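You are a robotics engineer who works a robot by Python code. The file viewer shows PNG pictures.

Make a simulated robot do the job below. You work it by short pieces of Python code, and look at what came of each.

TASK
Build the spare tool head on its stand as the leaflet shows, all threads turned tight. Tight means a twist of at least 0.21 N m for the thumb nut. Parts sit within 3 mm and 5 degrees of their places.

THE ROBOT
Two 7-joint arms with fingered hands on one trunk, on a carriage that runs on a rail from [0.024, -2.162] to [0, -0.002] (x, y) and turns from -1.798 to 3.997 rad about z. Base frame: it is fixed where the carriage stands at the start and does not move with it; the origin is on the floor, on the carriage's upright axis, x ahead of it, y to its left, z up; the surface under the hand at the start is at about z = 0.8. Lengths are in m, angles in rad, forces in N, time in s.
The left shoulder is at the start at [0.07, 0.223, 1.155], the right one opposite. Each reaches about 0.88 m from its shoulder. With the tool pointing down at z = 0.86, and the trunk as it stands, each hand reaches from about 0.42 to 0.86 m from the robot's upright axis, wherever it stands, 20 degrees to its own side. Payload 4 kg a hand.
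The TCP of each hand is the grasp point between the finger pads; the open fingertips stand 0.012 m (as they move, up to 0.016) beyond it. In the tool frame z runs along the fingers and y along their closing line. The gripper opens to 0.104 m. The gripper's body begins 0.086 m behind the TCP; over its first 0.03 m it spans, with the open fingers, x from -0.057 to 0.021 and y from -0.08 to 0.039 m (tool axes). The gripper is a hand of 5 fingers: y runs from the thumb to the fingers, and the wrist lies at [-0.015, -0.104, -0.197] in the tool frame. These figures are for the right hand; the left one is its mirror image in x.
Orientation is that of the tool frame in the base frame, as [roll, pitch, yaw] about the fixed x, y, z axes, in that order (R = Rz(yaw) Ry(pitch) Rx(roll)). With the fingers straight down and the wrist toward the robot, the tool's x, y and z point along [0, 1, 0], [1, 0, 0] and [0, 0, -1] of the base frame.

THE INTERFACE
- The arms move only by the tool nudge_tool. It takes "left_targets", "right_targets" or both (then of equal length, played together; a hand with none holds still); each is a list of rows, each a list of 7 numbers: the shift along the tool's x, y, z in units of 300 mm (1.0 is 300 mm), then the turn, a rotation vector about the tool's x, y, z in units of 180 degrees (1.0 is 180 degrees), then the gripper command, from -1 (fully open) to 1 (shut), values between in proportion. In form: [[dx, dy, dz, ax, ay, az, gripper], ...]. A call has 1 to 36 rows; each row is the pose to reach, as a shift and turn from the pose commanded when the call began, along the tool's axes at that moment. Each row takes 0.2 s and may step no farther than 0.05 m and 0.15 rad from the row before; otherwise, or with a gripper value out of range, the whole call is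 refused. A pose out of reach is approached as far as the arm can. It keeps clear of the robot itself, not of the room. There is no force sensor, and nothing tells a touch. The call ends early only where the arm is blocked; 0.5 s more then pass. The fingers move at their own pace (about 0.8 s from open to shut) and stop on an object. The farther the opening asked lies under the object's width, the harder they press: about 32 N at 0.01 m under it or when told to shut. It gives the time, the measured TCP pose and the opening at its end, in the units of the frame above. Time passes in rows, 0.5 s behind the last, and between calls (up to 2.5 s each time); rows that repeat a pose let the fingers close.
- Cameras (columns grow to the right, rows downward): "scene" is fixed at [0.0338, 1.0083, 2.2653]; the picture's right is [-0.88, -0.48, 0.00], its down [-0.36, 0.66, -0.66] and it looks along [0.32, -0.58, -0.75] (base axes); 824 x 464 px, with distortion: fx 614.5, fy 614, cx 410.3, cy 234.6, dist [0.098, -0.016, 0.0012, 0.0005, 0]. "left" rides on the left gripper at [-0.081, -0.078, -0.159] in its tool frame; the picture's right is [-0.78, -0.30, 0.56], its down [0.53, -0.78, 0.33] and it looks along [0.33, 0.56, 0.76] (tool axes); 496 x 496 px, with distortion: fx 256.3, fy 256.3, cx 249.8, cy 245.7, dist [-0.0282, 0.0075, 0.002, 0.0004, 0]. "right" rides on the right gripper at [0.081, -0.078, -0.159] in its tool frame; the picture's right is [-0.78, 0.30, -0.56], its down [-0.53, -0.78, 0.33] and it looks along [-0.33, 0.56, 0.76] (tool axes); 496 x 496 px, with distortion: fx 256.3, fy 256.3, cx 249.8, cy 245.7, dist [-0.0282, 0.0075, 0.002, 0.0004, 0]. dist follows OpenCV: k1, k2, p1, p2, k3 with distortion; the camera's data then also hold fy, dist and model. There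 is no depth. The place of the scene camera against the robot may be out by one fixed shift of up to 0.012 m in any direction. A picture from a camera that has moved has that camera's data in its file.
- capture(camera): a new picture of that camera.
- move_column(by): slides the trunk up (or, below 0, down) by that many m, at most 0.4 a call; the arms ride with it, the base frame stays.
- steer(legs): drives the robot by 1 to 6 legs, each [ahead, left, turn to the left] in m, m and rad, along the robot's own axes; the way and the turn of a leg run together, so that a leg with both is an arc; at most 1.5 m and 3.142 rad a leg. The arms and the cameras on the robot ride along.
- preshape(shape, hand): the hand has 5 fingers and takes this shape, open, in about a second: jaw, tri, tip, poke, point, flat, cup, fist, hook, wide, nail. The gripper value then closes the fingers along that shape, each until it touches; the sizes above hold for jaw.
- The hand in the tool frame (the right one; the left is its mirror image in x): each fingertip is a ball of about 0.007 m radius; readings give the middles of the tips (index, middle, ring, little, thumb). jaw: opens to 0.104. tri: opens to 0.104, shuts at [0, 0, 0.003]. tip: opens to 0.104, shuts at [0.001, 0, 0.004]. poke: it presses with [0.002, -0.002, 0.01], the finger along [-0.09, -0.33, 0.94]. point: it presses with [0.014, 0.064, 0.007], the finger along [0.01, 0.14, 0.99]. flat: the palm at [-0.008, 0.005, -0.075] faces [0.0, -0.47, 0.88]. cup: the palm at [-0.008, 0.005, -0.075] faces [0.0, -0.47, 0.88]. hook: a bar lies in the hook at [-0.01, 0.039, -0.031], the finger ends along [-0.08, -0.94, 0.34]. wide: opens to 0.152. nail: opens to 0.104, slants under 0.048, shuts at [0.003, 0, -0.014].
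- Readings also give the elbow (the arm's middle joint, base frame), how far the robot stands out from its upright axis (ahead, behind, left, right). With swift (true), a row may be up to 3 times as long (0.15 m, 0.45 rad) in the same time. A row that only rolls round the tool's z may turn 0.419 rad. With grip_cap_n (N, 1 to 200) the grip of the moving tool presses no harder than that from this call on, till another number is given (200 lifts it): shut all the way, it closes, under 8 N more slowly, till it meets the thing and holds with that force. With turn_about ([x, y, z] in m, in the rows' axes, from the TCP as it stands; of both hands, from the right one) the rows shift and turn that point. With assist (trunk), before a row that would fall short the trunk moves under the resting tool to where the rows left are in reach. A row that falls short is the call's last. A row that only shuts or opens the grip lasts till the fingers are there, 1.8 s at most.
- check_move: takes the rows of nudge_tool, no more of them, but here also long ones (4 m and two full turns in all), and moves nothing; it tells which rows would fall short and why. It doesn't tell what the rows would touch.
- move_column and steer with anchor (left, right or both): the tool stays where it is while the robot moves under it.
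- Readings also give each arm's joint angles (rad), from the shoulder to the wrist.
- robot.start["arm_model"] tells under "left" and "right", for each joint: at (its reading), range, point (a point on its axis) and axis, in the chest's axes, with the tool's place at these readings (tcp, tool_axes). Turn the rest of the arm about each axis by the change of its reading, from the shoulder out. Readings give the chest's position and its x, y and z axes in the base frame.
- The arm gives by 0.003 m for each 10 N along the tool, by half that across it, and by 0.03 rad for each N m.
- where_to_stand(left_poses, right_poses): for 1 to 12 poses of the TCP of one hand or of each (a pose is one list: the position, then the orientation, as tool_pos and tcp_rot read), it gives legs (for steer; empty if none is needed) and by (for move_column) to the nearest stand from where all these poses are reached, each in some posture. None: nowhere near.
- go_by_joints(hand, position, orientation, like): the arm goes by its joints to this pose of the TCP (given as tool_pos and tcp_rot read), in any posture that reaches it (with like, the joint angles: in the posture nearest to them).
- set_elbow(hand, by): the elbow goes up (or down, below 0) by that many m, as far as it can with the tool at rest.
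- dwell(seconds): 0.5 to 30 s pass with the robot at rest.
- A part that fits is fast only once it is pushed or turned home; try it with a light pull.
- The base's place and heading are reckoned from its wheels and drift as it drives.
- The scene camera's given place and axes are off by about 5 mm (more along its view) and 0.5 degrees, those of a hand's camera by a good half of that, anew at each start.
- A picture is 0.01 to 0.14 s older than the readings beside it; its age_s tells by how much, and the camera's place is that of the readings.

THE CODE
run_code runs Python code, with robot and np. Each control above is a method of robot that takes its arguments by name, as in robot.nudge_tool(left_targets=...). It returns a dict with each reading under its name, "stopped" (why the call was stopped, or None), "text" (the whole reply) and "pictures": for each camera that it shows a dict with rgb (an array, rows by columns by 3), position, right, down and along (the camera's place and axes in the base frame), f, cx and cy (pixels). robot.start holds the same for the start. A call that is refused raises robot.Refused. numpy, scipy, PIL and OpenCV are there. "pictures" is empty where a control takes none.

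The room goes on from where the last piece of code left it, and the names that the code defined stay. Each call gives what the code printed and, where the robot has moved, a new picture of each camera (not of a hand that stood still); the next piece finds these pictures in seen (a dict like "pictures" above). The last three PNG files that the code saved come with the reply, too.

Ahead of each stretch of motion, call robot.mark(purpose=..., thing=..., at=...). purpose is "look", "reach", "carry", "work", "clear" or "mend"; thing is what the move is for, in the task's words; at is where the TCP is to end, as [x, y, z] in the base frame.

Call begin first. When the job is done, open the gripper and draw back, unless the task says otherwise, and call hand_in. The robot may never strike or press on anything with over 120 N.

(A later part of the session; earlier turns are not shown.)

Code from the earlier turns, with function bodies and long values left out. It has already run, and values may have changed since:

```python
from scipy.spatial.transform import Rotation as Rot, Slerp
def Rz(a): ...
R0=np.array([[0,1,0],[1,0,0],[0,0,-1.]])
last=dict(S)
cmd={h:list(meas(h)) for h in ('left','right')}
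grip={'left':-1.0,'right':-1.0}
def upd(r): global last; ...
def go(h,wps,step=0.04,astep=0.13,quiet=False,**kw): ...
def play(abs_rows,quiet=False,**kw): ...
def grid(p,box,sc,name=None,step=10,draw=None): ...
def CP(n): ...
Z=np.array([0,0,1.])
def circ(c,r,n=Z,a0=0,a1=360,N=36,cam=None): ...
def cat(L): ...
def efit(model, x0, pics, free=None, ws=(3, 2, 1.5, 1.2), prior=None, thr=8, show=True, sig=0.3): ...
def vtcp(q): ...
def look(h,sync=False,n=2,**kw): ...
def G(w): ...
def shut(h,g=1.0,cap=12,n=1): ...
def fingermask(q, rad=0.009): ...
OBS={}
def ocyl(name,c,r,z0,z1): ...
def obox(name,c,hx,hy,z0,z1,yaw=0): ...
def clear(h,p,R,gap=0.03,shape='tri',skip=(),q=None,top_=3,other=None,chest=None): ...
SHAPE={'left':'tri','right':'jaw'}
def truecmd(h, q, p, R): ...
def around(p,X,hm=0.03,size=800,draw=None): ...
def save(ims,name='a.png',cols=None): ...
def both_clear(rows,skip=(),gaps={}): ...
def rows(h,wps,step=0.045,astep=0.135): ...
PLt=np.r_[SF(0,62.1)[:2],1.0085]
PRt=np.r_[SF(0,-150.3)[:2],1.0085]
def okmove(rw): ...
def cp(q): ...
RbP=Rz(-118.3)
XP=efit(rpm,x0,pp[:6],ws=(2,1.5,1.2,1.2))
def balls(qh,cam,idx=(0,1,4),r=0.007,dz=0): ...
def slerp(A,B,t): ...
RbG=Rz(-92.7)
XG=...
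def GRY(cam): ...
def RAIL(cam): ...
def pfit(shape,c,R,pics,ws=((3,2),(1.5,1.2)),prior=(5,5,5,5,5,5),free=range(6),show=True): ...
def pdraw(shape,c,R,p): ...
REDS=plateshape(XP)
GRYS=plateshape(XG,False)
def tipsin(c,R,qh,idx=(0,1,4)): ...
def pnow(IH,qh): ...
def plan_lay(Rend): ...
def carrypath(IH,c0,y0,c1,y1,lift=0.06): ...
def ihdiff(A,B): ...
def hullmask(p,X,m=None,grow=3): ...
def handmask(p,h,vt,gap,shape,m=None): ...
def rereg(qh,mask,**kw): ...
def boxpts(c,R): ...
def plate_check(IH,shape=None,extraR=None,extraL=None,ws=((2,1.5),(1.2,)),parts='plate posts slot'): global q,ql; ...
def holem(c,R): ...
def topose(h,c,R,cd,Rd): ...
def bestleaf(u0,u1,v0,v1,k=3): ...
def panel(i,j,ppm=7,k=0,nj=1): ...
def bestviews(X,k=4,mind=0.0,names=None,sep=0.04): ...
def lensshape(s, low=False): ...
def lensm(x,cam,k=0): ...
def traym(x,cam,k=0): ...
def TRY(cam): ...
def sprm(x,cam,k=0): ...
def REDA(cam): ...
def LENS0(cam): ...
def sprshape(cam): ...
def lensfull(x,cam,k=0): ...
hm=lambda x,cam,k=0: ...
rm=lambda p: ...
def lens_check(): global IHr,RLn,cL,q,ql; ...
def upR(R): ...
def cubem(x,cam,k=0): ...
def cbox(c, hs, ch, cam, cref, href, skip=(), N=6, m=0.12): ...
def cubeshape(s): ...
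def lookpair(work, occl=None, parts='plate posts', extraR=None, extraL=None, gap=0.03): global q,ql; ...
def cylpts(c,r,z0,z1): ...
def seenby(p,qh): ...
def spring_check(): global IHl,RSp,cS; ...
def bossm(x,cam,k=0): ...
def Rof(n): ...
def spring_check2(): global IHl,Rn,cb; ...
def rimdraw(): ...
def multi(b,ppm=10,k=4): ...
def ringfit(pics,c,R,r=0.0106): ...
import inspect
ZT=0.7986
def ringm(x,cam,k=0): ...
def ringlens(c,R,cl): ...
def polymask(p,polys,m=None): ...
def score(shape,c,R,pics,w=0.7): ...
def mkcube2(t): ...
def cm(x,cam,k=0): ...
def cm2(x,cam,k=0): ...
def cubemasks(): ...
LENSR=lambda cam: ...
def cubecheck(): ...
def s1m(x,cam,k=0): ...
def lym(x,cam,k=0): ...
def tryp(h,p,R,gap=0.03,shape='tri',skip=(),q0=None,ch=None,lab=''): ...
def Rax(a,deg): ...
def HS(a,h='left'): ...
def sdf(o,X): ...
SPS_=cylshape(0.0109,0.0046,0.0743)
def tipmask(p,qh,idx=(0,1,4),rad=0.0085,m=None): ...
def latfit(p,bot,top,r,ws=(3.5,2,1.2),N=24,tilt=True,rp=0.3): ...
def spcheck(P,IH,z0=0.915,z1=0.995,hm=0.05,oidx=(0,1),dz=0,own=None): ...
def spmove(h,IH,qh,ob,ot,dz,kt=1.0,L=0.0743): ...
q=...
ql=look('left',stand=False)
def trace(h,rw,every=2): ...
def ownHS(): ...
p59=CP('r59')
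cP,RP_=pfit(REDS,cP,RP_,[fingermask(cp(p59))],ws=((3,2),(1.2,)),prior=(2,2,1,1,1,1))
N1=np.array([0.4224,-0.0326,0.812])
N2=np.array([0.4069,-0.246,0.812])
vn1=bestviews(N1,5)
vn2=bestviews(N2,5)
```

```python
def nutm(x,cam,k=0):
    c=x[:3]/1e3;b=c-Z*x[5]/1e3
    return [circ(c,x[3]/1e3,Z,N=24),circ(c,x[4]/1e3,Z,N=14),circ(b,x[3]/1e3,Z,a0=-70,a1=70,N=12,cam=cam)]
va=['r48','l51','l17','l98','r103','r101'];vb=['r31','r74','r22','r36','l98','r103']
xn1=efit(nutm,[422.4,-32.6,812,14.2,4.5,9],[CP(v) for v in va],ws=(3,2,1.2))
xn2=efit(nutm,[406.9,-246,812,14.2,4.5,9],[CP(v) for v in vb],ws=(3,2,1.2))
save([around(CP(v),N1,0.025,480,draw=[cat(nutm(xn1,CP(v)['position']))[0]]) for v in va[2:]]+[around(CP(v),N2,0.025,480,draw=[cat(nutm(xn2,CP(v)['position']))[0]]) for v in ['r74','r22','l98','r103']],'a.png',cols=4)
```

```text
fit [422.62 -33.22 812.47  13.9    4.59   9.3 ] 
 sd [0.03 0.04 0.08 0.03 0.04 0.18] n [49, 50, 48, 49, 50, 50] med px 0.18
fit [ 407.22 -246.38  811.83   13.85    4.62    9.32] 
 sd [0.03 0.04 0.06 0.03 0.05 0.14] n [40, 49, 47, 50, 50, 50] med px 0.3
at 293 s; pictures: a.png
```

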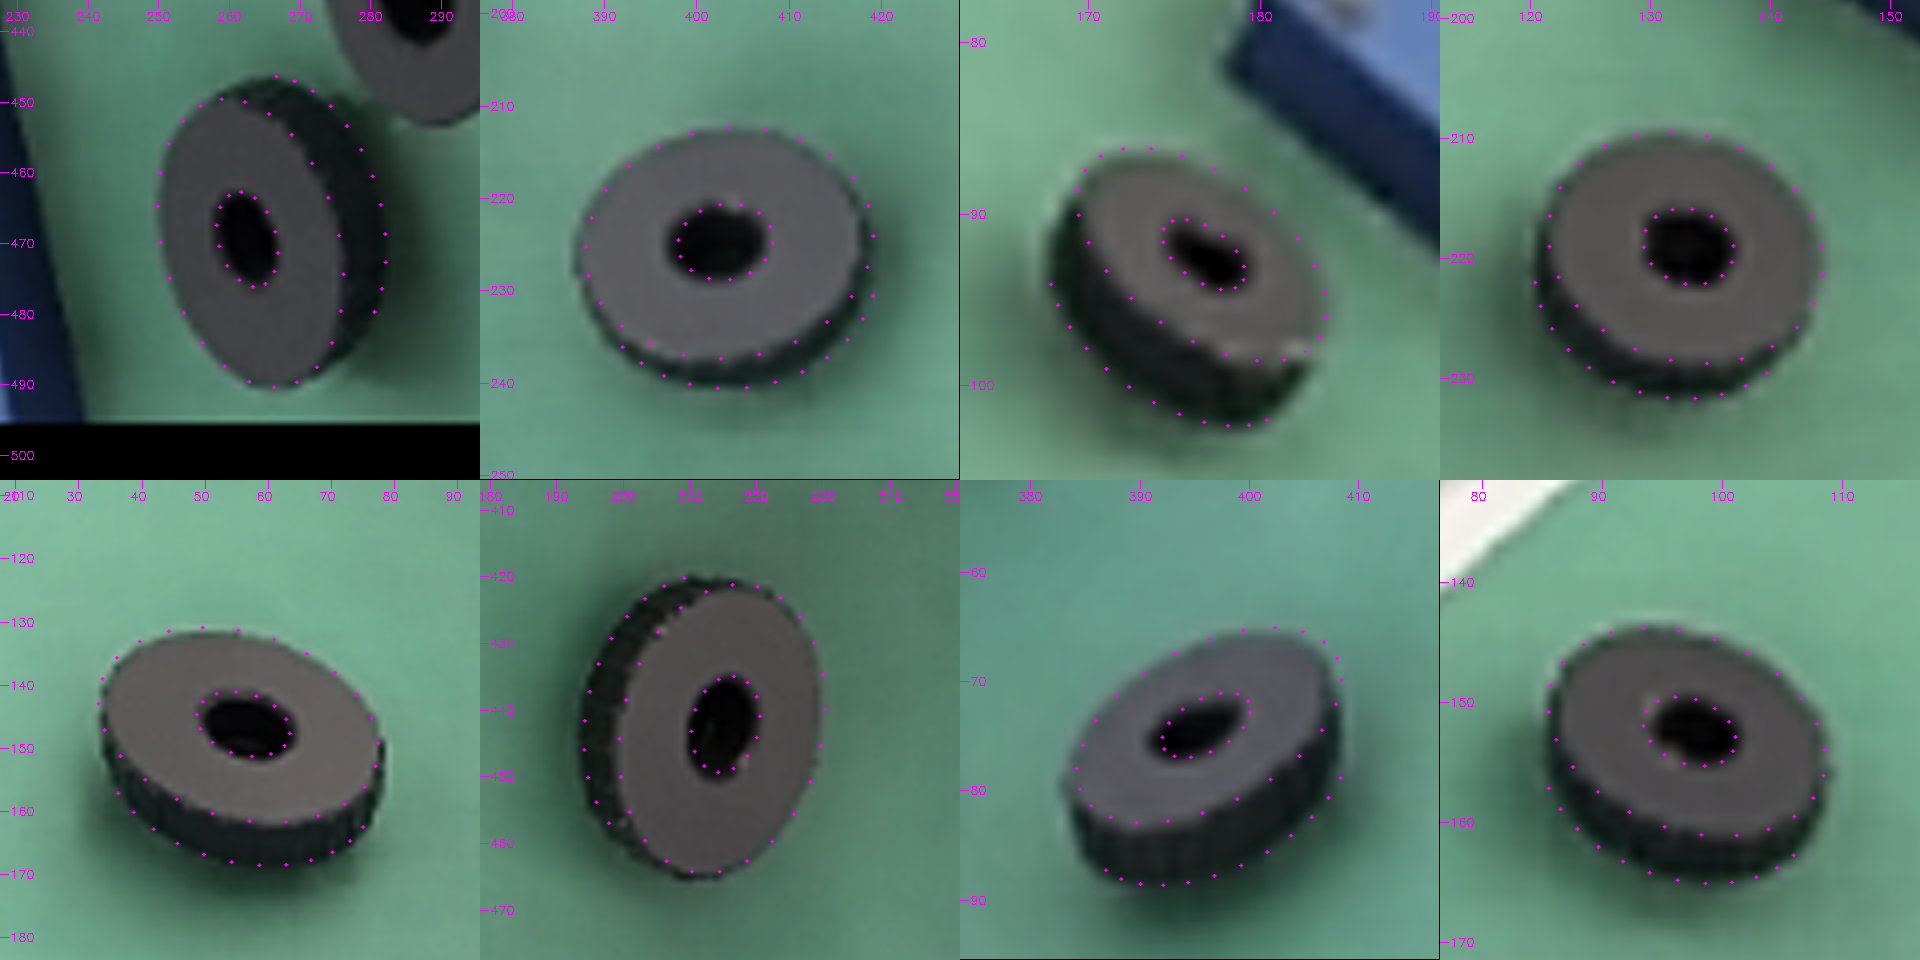

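```python
p,Rc=cmd['left'];p=p-[0,0,0.0012];g=G(0.042)
POL=np.array([0.503,0.056,1.036]);ROL=Rz(-42)@R0
rl=rows('left',[(p,Rc,1),(p,Rc,g),(p-Rc[:,2]*0.04+[0,0,0.006],Rc,g,0.02),([0.50,0.02,1.0],slerp(Rc,ROL,0.35),g),(POL,ROL,g)])
both_clear({'left':rl},gaps={'left':0.042});trace('left',rl,3)
if okmove({'left':rl}):
    robot.mark(purpose='clear',thing='silver spacer',at=POL.tolist())
    r=play({'left':rl});print(last['left_joint angles'],last['left_elbow'])
    lookpair('left',occl=[cylpts(PLt,0.012,0.91,0.99),cylpts(PRt,0.012,0.91,0.99)])
    cL,_=pfit(SPS_,np.r_[PLt[:2],0.988],np.eye(3),[ql,q],free=[0,1,2],ws=((2,1.2),))
    cR,_=pfit(SPS_,np.r_[PRt[:2],0.988],np.eye(3),[ql,q],free=[0,1,2],ws=((2,1.2),))
    save([around(ql,[0.533,-0.12,0.95],0.11,900,draw=[pdraw(SPS_,cL,np.eye(3),ql),pdraw(SPS_,cR,np.eye(3),ql)])],'a.png')
```

```text
rows {'left': 20} [(6.7, 'left', 'silL', 'thumb', 0), (13.6, 'left', 'postL', 'thumb', 0), (21.8, 'left', 'cube', 'thumb', 0), (23.3, 'left', 'red', 'little', 0), (74.8, 'left', 'spL', 'middle', 6)] {'left': np.float64(0.0004)} {'left': [2.3, 1.0, -2.4, 2.1, 1.7, -0.6, 0.2]}
0 [ 0.01  0.6  -0.51  2.04 -0.38 -0.26  2.5 ] 0.0
3 [-0.05  0.66 -0.44  2.08 -0.37 -0.23  2.52] 0.0
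6 [ 0.07  0.99 -0.54  2.13 -0.27 -0.19  2.51] 0.0
9 [ 0.73  1.33 -1.16  2.14 -0.03 -0.09  2.31] 0.1
12 [ 2.08  1.23 -2.49  2.11  0.32 -0.01  1.97] 0.0
15 [ 2.18  1.17 -2.43  2.09  1.72 -0.31  0.39] 0.1
18 [ 2.28  1.05 -2.42  2.07  1.7  -0.53  0.25] 0.1
19 [ 2.3   1.   -2.42  2.07  1.68 -0.6   0.21] 0.1
every row is in reach
left pos [0.5041 0.0554 1.0353] err mm [ 1.1 -0.6 -0.7] rot err deg [ 0.19 -0.05  0.05] gap 0.0418 t 299.5
[0.946, 1.014, -0.75, 2.07, 1.311, -1.314, 0.148] [0.2334, 0.3581, 1.1168]
r113 reg: leaf 57 edges 279 med px 0.18 d mm [0.2 0.3 0.5] sd [0.21 0.16 0.26]
  vis tcp [ 602.2 -401.1  985.4] vis-cmd [ 2.2 -1.1  0.4] [-0.13  0.18 -0.26]
l113 reg: leaf 1 edges 548 med px 0.19 d mm [ 0.7 -0.1 -0.9] sd [0.15 0.18 0.3 ]
  vis tcp [ 504.6   57.2 1034.9] vis-cmd [ 1.6  1.2 -1.1] [0.   0.06 0.02]
fit [532.35 -61.48 988.     0.     0.     0.  ] 
 sd [0.08 0.08 0.09 0.   0.   0.  ] n [71, 52] med px 0.17
fit [ 534.88 -273.69  988.03    0.      0.      0.  ] 
 sd [0.05 0.08 0.07 0.   0.   0.  ] n [67, 69] med px 0.16
at 300 s; pictures: scene, left, a.png
```

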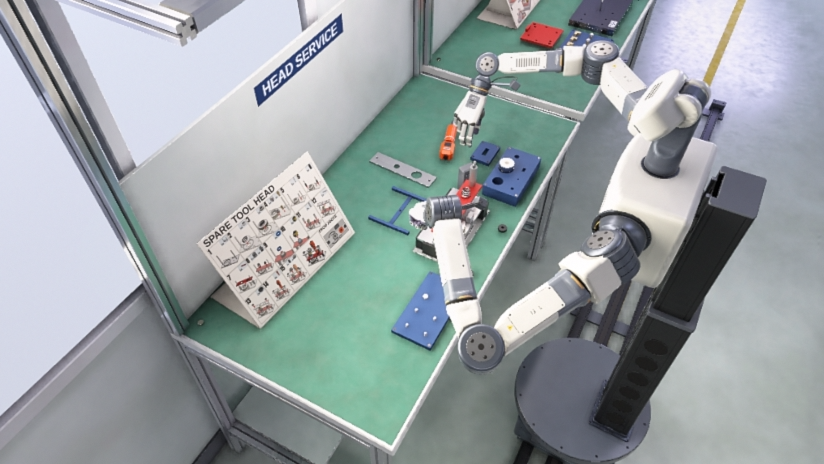

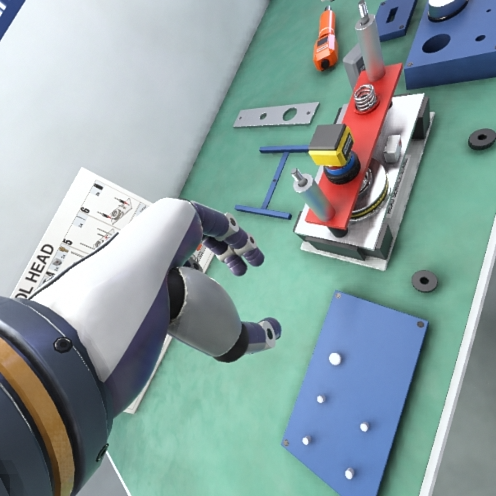

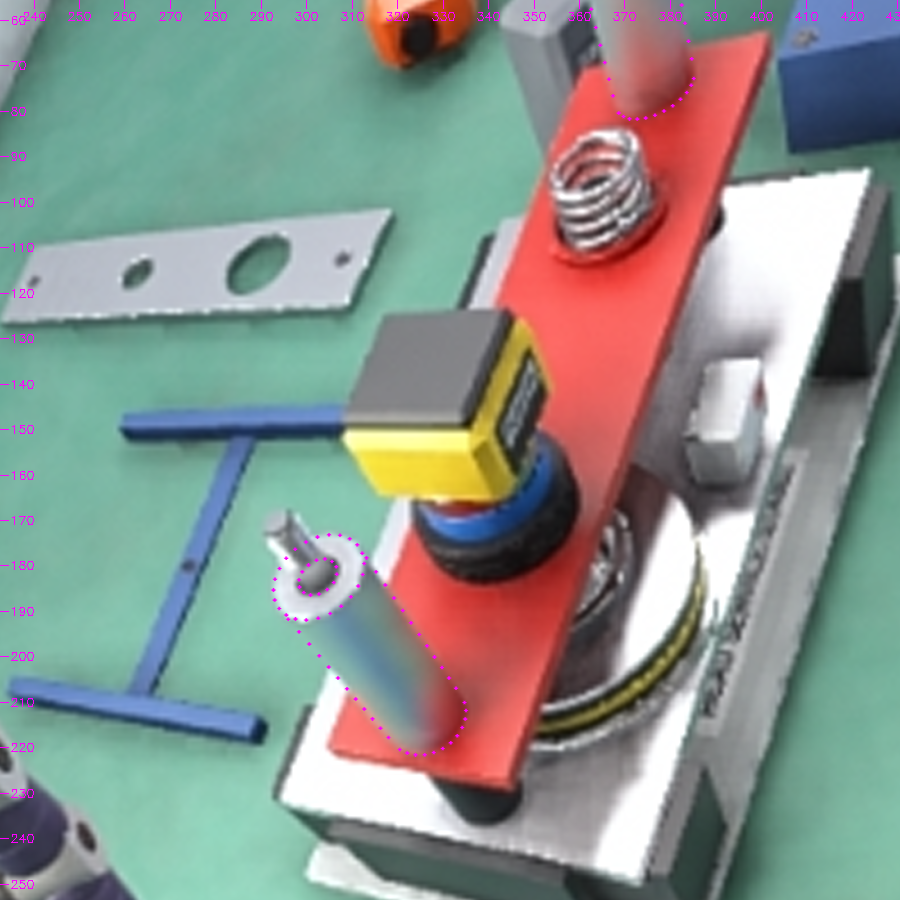

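```python
cG=XG[:3]/1e3;RG=Rz(XG[5])@RbG
obox('grey',cG,0.1205,0.0271,0.799,0.8058,-2.93)
PGm=cG+RG@np.array([0,-0.0974,0]);RGt=Rz(-2.93)@R0;print(PGm)
robot.mark(purpose='reach',thing='grey top plate',at=[PGm[0],PGm[1],0.83])
r=upd(robot.preshape(shape='nail',hand='right'));SHAPE['right']='tip';grip['right']=-1;print(np.array(last['right_fingertips']).round(4).tolist(),last['right_finger_gap'])
pr,Rr=cmd['right'];g=G(0.054)
rr=rows('right',[([0.675,-0.365,0.95],slerp(Rr,RGt,0.55),G(0.075)),(PGm+[0,0,0.065],RGt,g),(PGm+[0,0,0.032],RGt,g,0.02)])
both_clear({'right':rr});okmove({'right':rr})
```

```text
[ 0.7184 -0.3279  0.8058]
[[0.0009, 0.0581, 0.0024], [-0.0095, -0.003, -0.0457], [-0.0248, -0.0079, -0.0554], [-0.0363, -0.0075, -0.0624], [0.0, -0.0598, 0.0019]] 0.0926
rows {'right': 15} [(18.5, 'right', 'grey', 'index', 14), (25.3, 'right', 'table', 'index', 14), (34.7, 'right', 'ctrl', 'thumb', 9), (37.9, 'right', 'battery', 'thumb', 9), (47.0, 'right', 'postR', 'wrist', 14), (47.7, 'right', 'silR', 'wrist', 14), (86.9, 'right', 'red', 'index', 0)] {'right': np.float64(0.0001)} {'right': [1.6, 0.4, -2.2, 1.2, 1.1, -0.6, 1.3]}
every row is in reach
at 301 s; pictures: scene, right
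```

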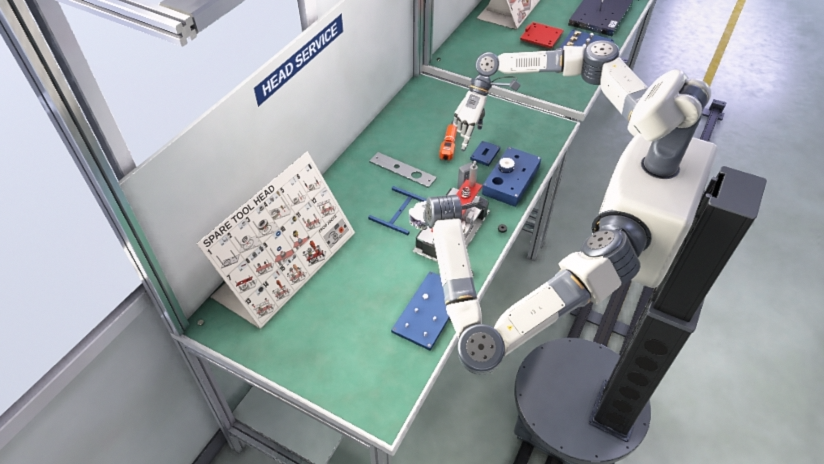

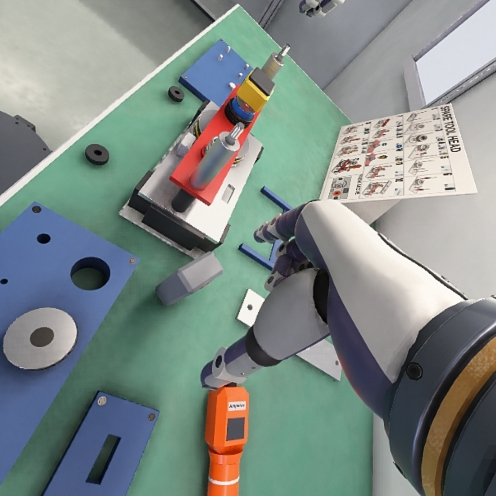

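```python
r=play({'right':rr});print(np.array(last['right_fingertips']).round(4).tolist(),last['right_joint angles'],last['right_elbow'])
q=look('right',stand=False,extra=[GRY,RAIL])
print(clear('right',PGm-[0,0,0.012],RGt,0.05,'tip',('table','grey'),np.array(last['right_joint angles']),4))
ql=look('left',parts='plate posts',extra=[REDA,RAIL])
v,Rv=q['vt']
save([around(q,v,0.06,900,draw=[(balls(q,q['position'],(0,4)),(0,255,255)),pdraw(GRYS,cG,RG,q)]),around(ql,v+[0,0,0.02],0.07,900,draw=[(balls(q,ql['position'],(0,4)),(0,255,255))])],'a.png')
```

```text
right pos [ 0.7176 -0.3301  0.8383] err mm [-0.7 -2.2  0.5] rot err deg [0.06 0.09 0.  ] gap 0.0538 t 304.1
[[0.0002, 0.0333, -0.0095], [-0.0099, -0.004, -0.0467], [-0.0248, -0.0069, -0.0559], [-0.0372, -0.0081, -0.0621], [0.0003, -0.0343, -0.0097]] [1.552, 0.424, -2.161, 1.18, 1.07, -0.651, 1.262] [0.3898, -0.4999, 1.201]
r114 reg: leaf 0 edges 253 med px 0.19 d mm [ 1.2  2.  -0.3] sd [0.12 0.17 0.17]
  vis tcp [ 716.3 -327.8  839.1] vis-cmd [-2.   0.1  1.3] [-0.05  0.18 -0.01]
[(23.4, 'ctrl', 'cuff'), (25.6, 'battery', 'cuff'), (36.6, 'silR', 'wrist'), (43.6, 'postR', 'wrist')]
l114 reg: leaf 1 edges 362 med px 0.22 d mm [ 0.7 -0.1 -1.6] sd [0.18 0.2  0.29]
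  vis tcp [ 504.6   57.5 1034.8] vis-cmd [ 1.6  1.5 -1.2] [-0.13  0.    0.1 ]
at 304 s; pictures: scene, right, a.png
```

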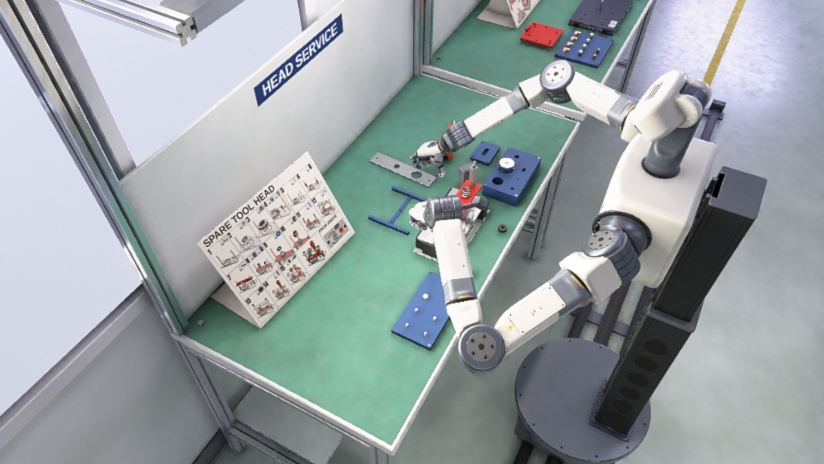

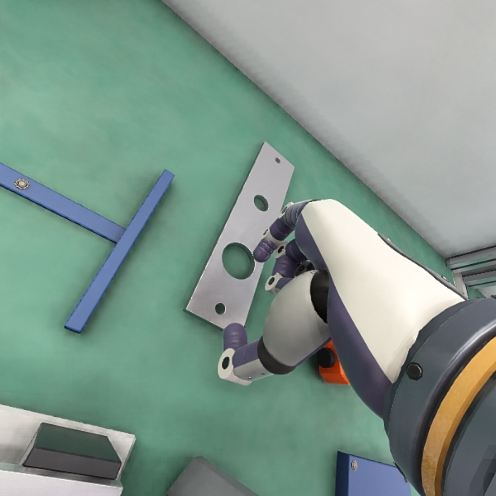

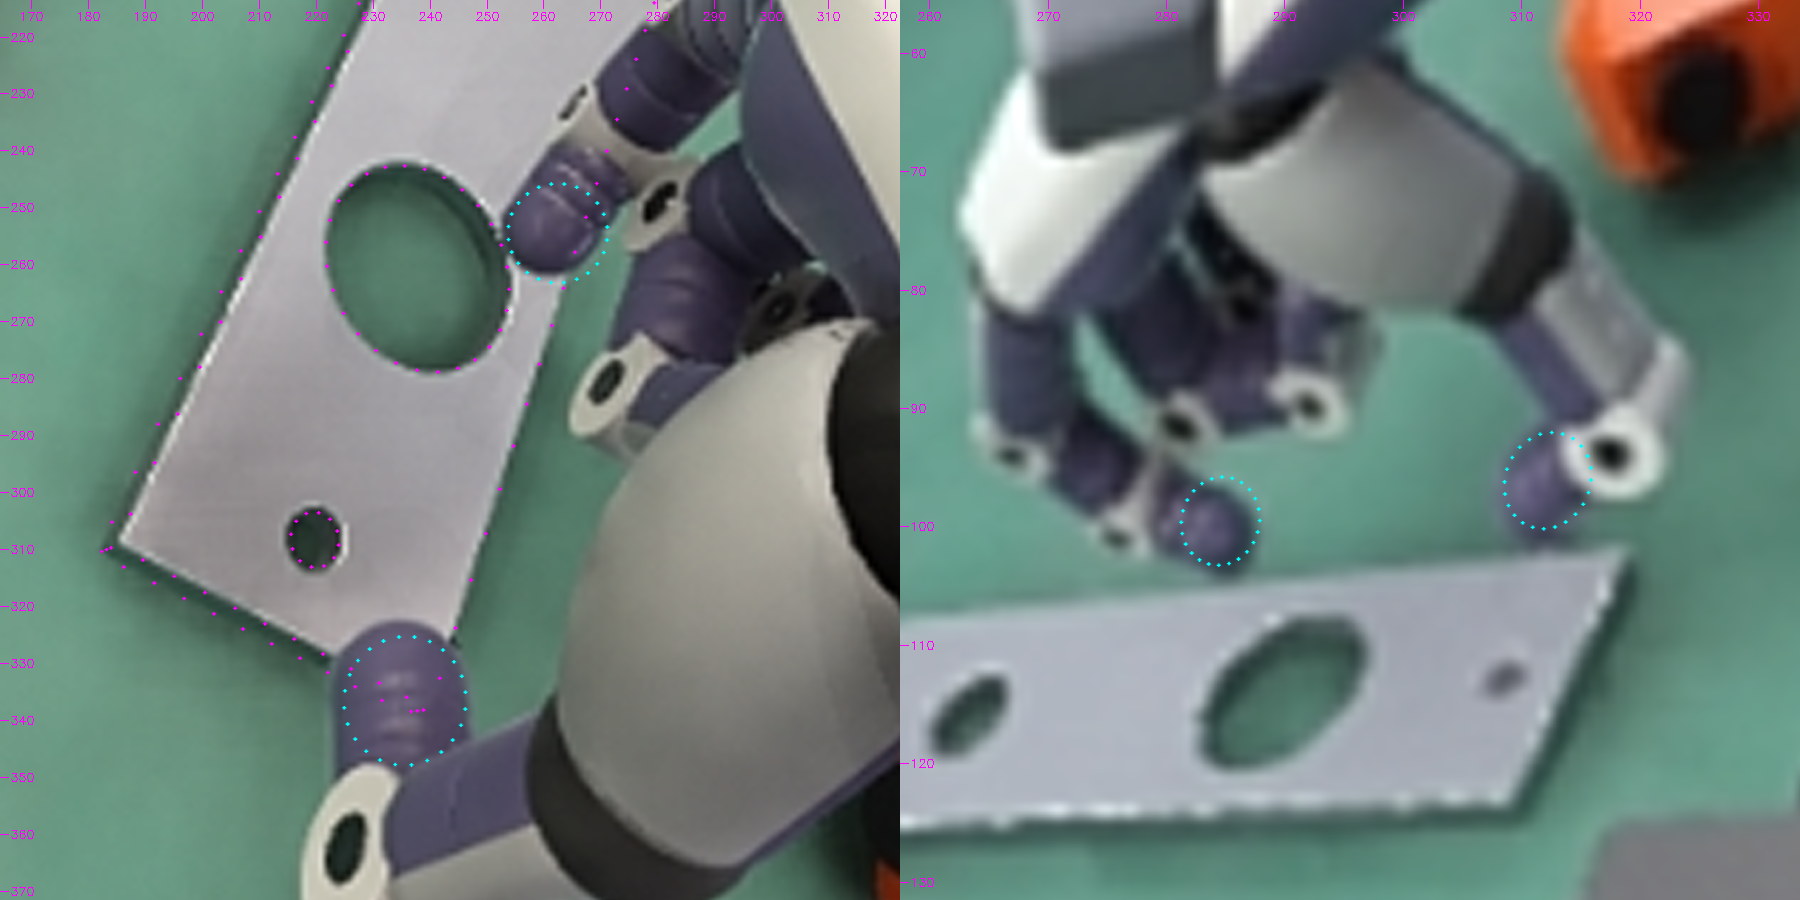

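```python
def nailmask(qh):
    return polymask(qh,[[(250,262),(253,248),(268,225),(290,200),(496,150),(496,496),(215,496),(215,350),(222,345),(222,328),(234,320),(247,328),(250,345),(258,335),(262,295),(265,280)]])
cg,Rg=pfit(GRYS,cG,RG,[nailmask(q)],free=[0,1,5],ws=((3,2),(1.2,)));tipsin(cg,Rg,q,(0,4))
mid=(q['tips'][0]+q['tips'][4])/2
Rt=Rg@np.array([[1,0,0],[0,1,0],[0,0,1.]])@Rz(90)@R0;print(np.degrees(Rot.from_matrix(Rt@R0.T).as_rotvec()))
tg=cg+Rg@np.array([0,-0.0974,0]);tg[2]=ZT+0.0115
p,R=truecmd('right',q,tg-Rt@mid,Rt);p=p+[0,-0.001,0.001];print(p)
rr=rows('right',[(p+[0,0,0.012],R,G(0.054),0.014),(p+[0,0,0.004],R,G(0.054),0.008)])
r=play({'right':rr})
q=look('right',stand=False,extra=[GRY,RAIL])
cg,Rg=pfit(GRYS,cg,Rg,[nailmask(q)],free=[0,1,5],ws=((2,1.5),(1.2,)));tipsin(cg,Rg,q,(0,4))
ql=look('left',parts='plate posts',extra=[REDA,RAIL]);v,Rv=q['vt']
save([around(q,v,0.06,900,draw=[(balls(q,q['position'],(0,4)),(0,255,255)),pdraw(GRYS,cg,Rg,q)]),around(ql,v+[0,0,0.02],0.07,900,draw=[(balls(q,ql['position'],(0,4)),(0,255,255))])],'a.png')
```

```text
fit [ 815.87 -332.86  805.82    0.      0.      0.04] 
 sd [0.06 0.04 0.   0.   0.   0.03] n [184] med px 0.18
tips in the part frame [[-0.2, -66.3, 42.7], [-0.3, -133.9, 43.1]]
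[ 0.      0.     -2.9386]
[ 0.7211 -0.3293  0.8002]
right pos [ 0.7216 -0.3319  0.8046] err mm [ 0.5 -2.6  0.4] rot err deg [ 0.11 -0.03  0.06] gap 0.054 t 305.9
r115 reg: leaf 0 edges 256 med px 0.22 d mm [-0.4  1.5 -1.4] sd [0.09 0.14 0.15]
  vis tcp [ 720.9 -330.   805.3] vis-cmd [-0.2 -0.7  1.1] [-0.03 -0.04 -0.07]
fit [ 815.87 -332.85  805.82    0.      0.      0.01] 
 sd [0.06 0.04 0.   0.   0.   0.03] n [163] med px 0.15
tips in the part frame [[1.9, -61.7, 9.1], [2.3, -129.9, 9.9]]
l115 reg: leaf 1 edges 358 med px 0.23 d mm [ 0.7 -0.  -1.3] sd [0.18 0.2  0.29]
  vis tcp [ 504.9   57.4 1034.7] vis-cmd [ 1.9  1.4 -1.3] [-0.11  0.04  0.07]
at 306 s; pictures: scene, right, a.png
```

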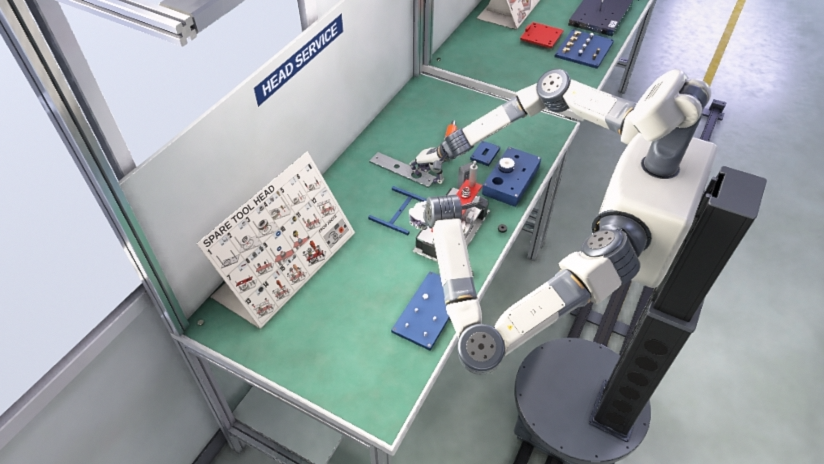

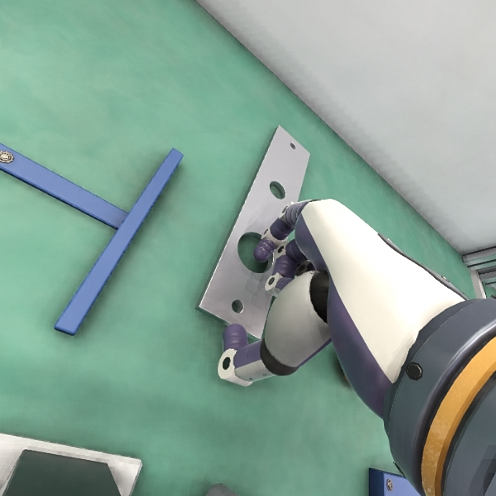

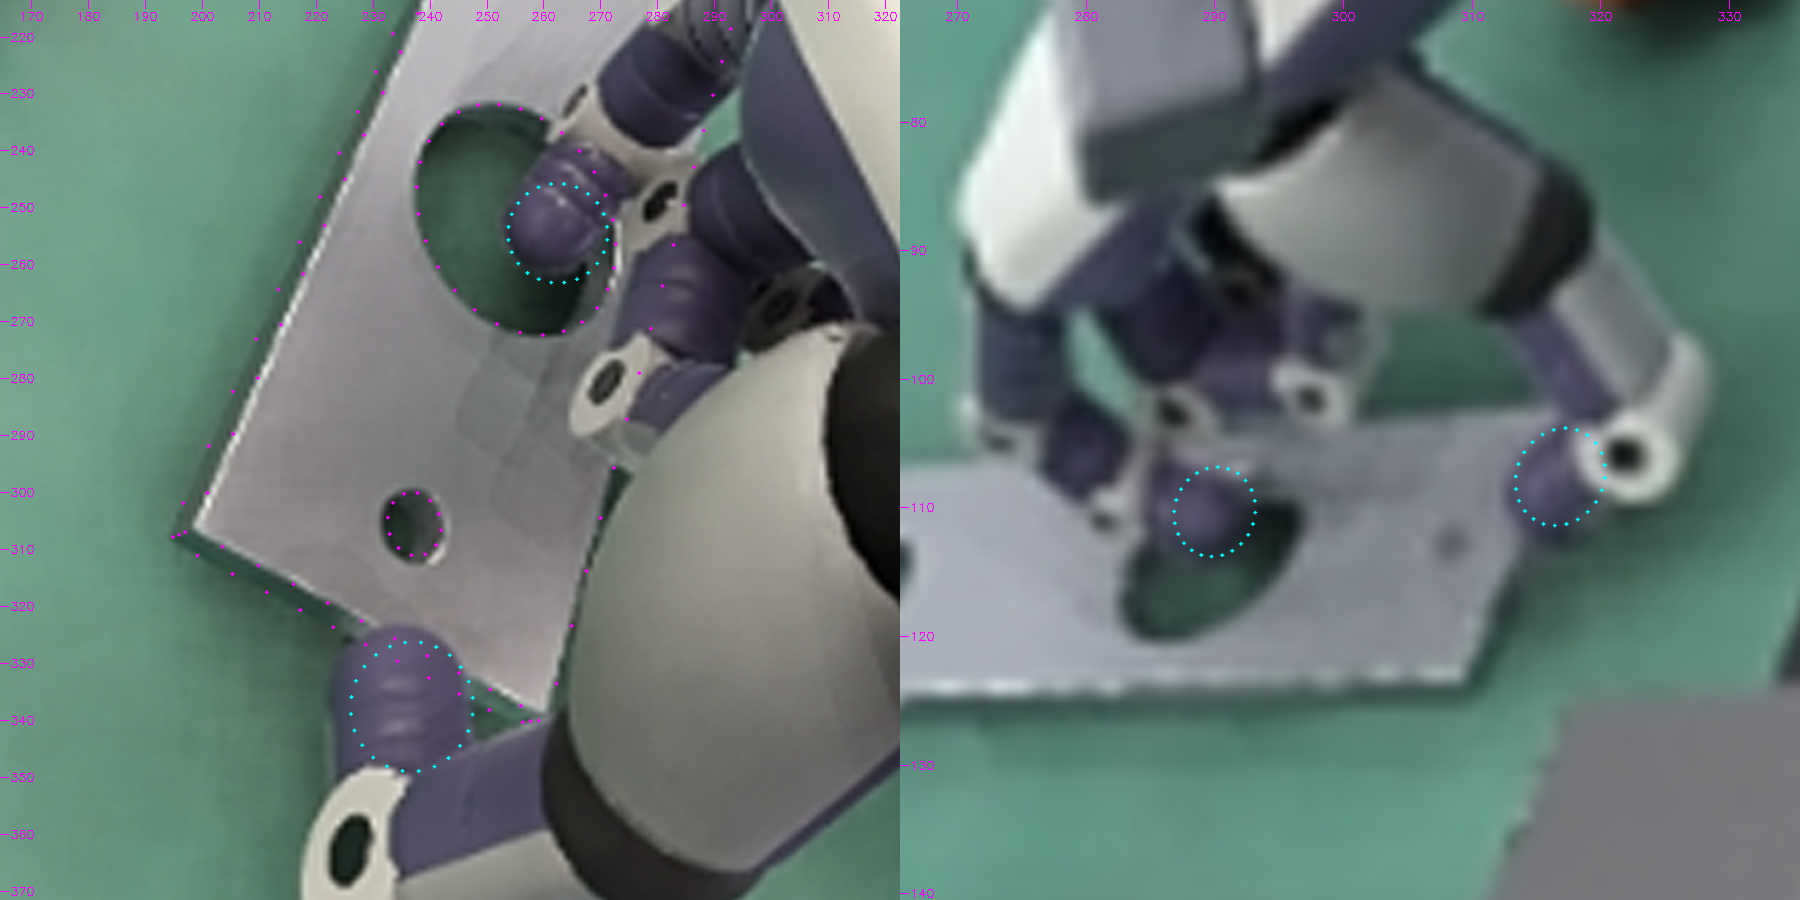

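```python
p,R=cmd['right'];p=p+Rg@np.array([-0.002,-0.0022,0])
r=go('right',[(p-[0,0,0.002],R,G(0.054),0.004),(p-[0,0,0.009],R,G(0.054),0.0025)])
def nailcheck(fit=[0,1,5],ws=((2,1.5),(1.2,))):
    global q,ql,cg,Rg
    q=look('right',stand=False,extra=[RAIL]+([GRY] if len(fit)==3 else []))
    cg,Rg=pfit(GRYS,cg,Rg,[nailmask(q)],free=fit,ws=ws);tipsin(cg,Rg,q,(0,4));print(q['tips'][[0,4]]*1e3,last['right_finger_gap'])
    ql=look('left',parts='plate posts',extra=[REDA,RAIL]);v,Rv=q['vt']
    save([around(q,v,0.06,900,draw=[(balls(q,q['position'],(0,4)),(0,255,255)),pdraw(GRYS,cg,Rg,q)]),around(ql,v+[0.03,0,0.01],0.1,900,draw=[pdraw(GRYS,cg,Rg,ql)])],'a.png')
nailcheck()
```

```text
right pos [ 0.7185 -0.3289  0.7984] err mm [-0.5 -1.8  3.2] rot err deg [ 0.11 -0.03  0.06] gap 0.0536 t 307.0
r116 reg: leaf 0 edges 230 med px 0.18 d mm [ 0.1  1.  -0.1] sd [0.09 0.14 0.15]
  vis tcp [ 718.5 -327.6  798.3] vis-cmd [-0.5 -0.5  3. ] [ 0.09 -0.05 -0.03]
fit [ 815.94 -332.86  805.82    0.      0.      0.  ] 
 sd [0.06 0.04 0.   0.   0.   0.03] n [160] med px 0.16
tips in the part frame [[-0.4, -64.4, 2.1], [0.1, -132.5, 2.9]]
[[  0.2  33.3  -9.5]
 [ -0.3 -34.8 -10.6]] 0.0536
l116 reg: leaf 1 edges 361 med px 0.22 d mm [ 0.3  0.1 -0.3] sd [0.18 0.2  0.3 ]
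  vis tcp [ 504.3   57.3 1035. ] vis-cmd [ 1.3  1.3 -1. ] [-0.08  0.    0.12]
at 307 s; pictures: scene, right, a.png
```

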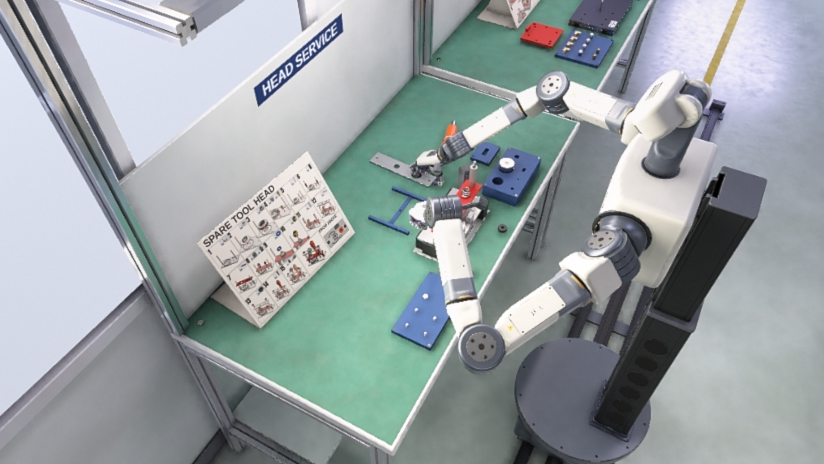

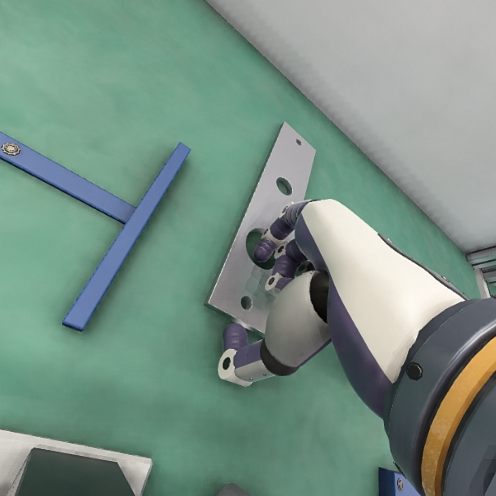

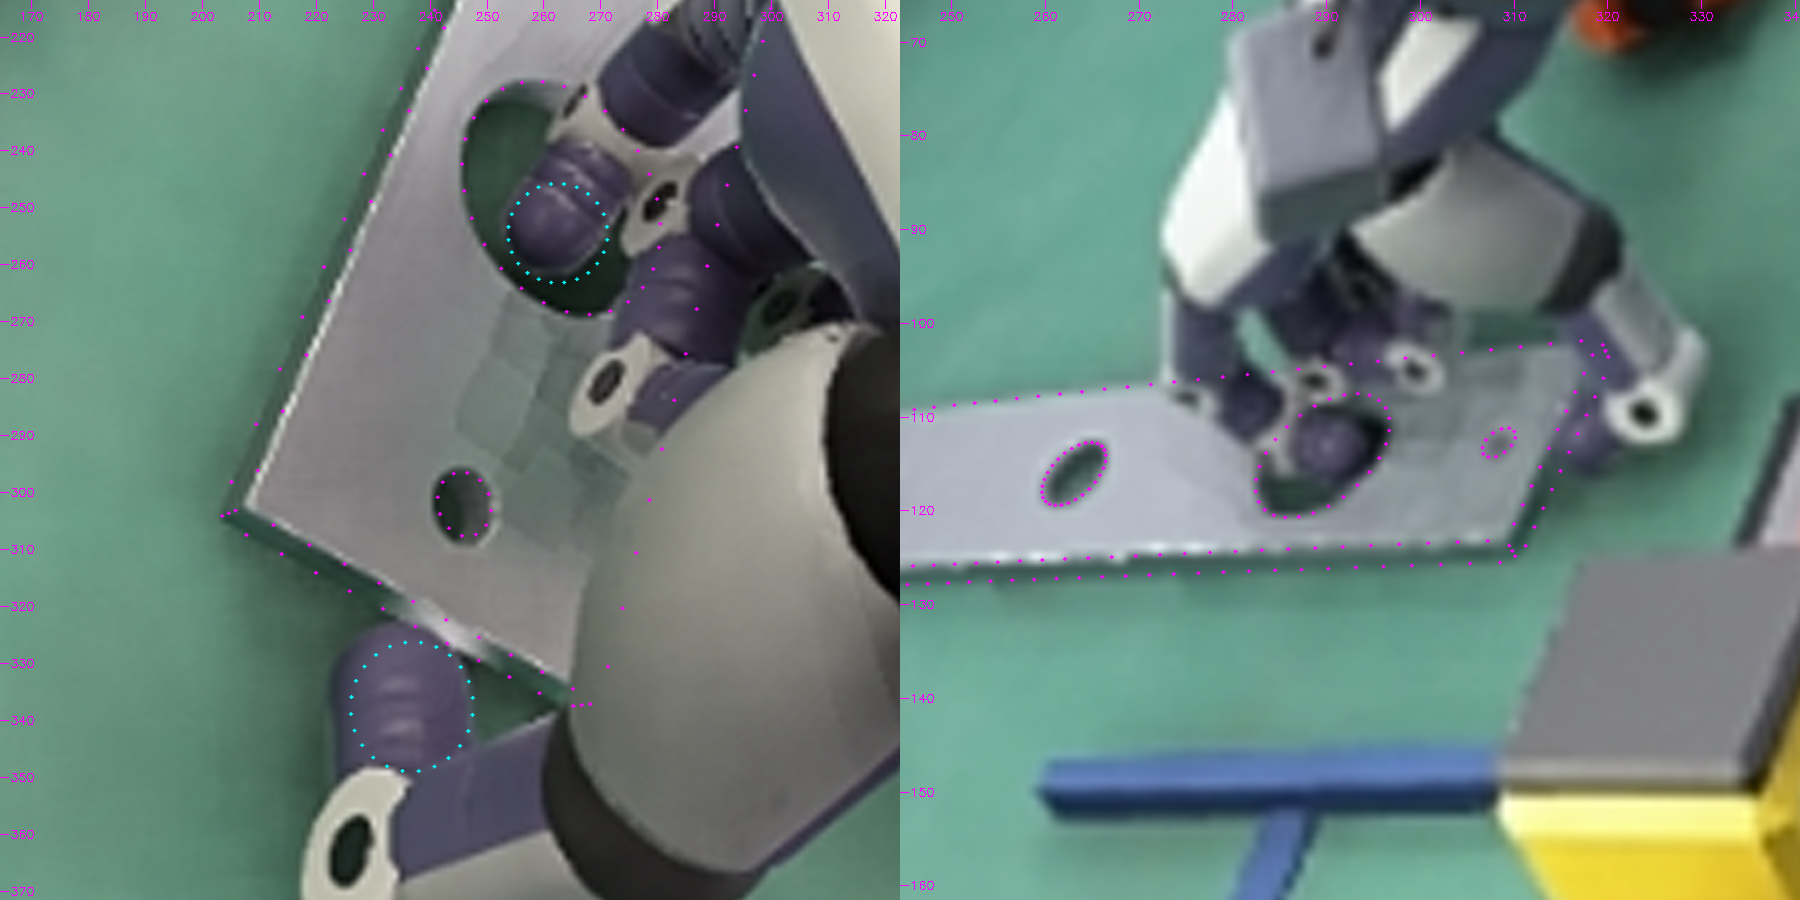

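```python
p,R=cmd['right']
r=play({'right':[(p-[0,0,0.001],R,G(0.0503)),(p-[0,0,0.002],R,G(0.0465))]},grip_cap_n=16)
nailcheck([0,1,2,3,4,5])
```

```text
right pos [ 0.7182 -0.3291  0.7951] err mm [-0.8 -2.   1.9] rot err deg [0.11 0.03 0.06] gap 0.0425 t 307.9
r117 reg: leaf 0 edges 70 med px 0.14 d mm [ 0.6  1.5 -0.1] sd [0.13 0.14 0.18]
  vis tcp [ 718.8 -327.1  795.1] vis-cmd [-0.2  0.1  1.9] [0.11 0.03 0.1 ]
fit [ 817.19 -332.66  803.94    0.01    0.01    0.  ] 
 sd [0.22 0.13 0.27 0.25 0.1  0.05] n [154] med px 0.12
tips in the part frame [[-2.0, -71.4, 3.3], [-1.1, -127.0, 3.5]]
[[  1.2  27.2 -11.8]
 [  0.2 -28.4 -12. ]] 0.0425
l117 reg: leaf 1 edges 364 med px 0.24 d mm [ 0.3  0.  -0.4] sd [0.18 0.2  0.3 ]
  vis tcp [ 504.4   57.2 1034.8] vis-cmd [ 1.4  1.2 -1.2] [-0.07  0.02  0.11]
at 308 s; pictures: scene, right, a.png
```

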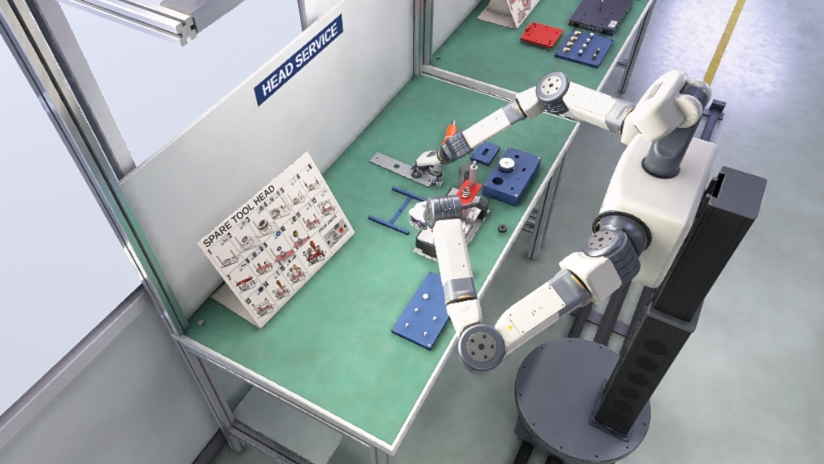

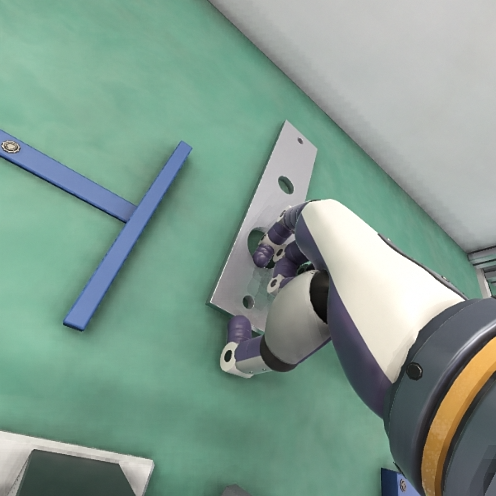

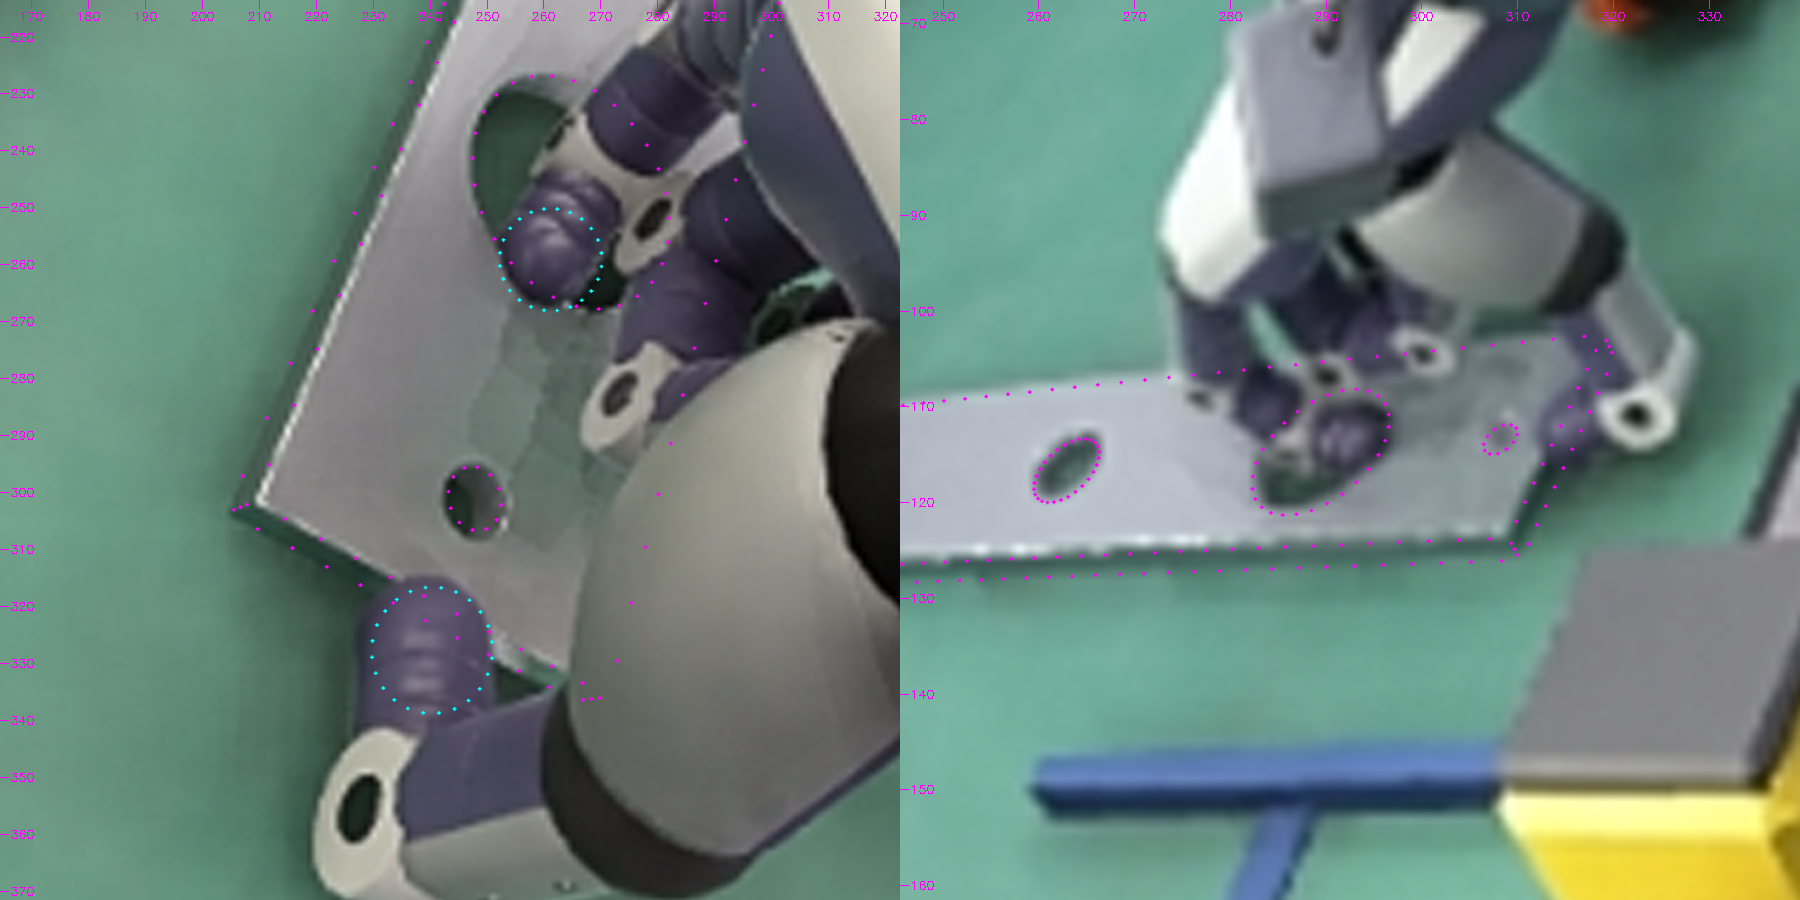

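```python
shut('right',1.0,16)
print(np.array(last['right_fingertips'])[[0,4]]*1e3)
p,R=cmd['right']
robot.mark(purpose='carry',thing='grey top plate',at=(p+[0,0,0.008]).tolist())
r=go('right',[(p+[0,0,0.008],R,1,0.002)])
cg=cg+[0,0,0.006];nailcheck([0,1,2,3,4,5],ws=((4,3,2),(1.2,)))
print(np.degrees(Rot.from_matrix(Rg@RG.T).as_rotvec()))
```

```text
right pos [ 0.7186 -0.3285  0.7943] err mm [-0.4 -1.4  1.1] rot err deg [0.11 0.03 0.06] gap 0.0408 t 308.5
[[0.0016, 0.0265, -0.014], [-0.0085, -0.0024, -0.0573], [0.0008, -0.0278, -0.0136]]
[[  1.6  26.5 -14. ]
 [  0.8 -27.8 -13.6]]
right pos [ 0.7178 -0.3301  0.802 ] err mm [-1.2 -3.   0.8] rot err deg [0.17 0.08 0.  ] gap 0.0406 t 309.6
r118 reg: leaf 0 edges 90 med px 0.15 d mm [ 0.7  1.7 -2.3] sd [0.13 0.14 0.19]
  vis tcp [ 717.8 -327.7  800.3] vis-cmd [-1.2 -0.5 -1. ] [0.11 0.11 0.14]
fit [ 817.63 -332.56  807.61    0.01   -0.01    0.02] 
 sd [0.2  0.12 0.25 0.24 0.09 0.05] n [145] med px 0.11
tips in the part frame [[-2.0, -72.7, 3.7], [-0.9, -127.6, 4.2]]
[[  1.9  27.4 -13. ]
 [  0.8 -27.5 -15. ]] 0.0406
l118 reg: leaf 1 edges 354 med px 0.24 d mm [-0.3  0.1 -0.8] sd [0.18 0.21 0.29]
  vis tcp [ 505.    57.2 1035. ] vis-cmd [ 2.   1.2 -1. ] [-0.08  0.09  0.11]
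[0.226  1.5628 0.1966]
at 310 s; pictures: scene, right, a.png
```

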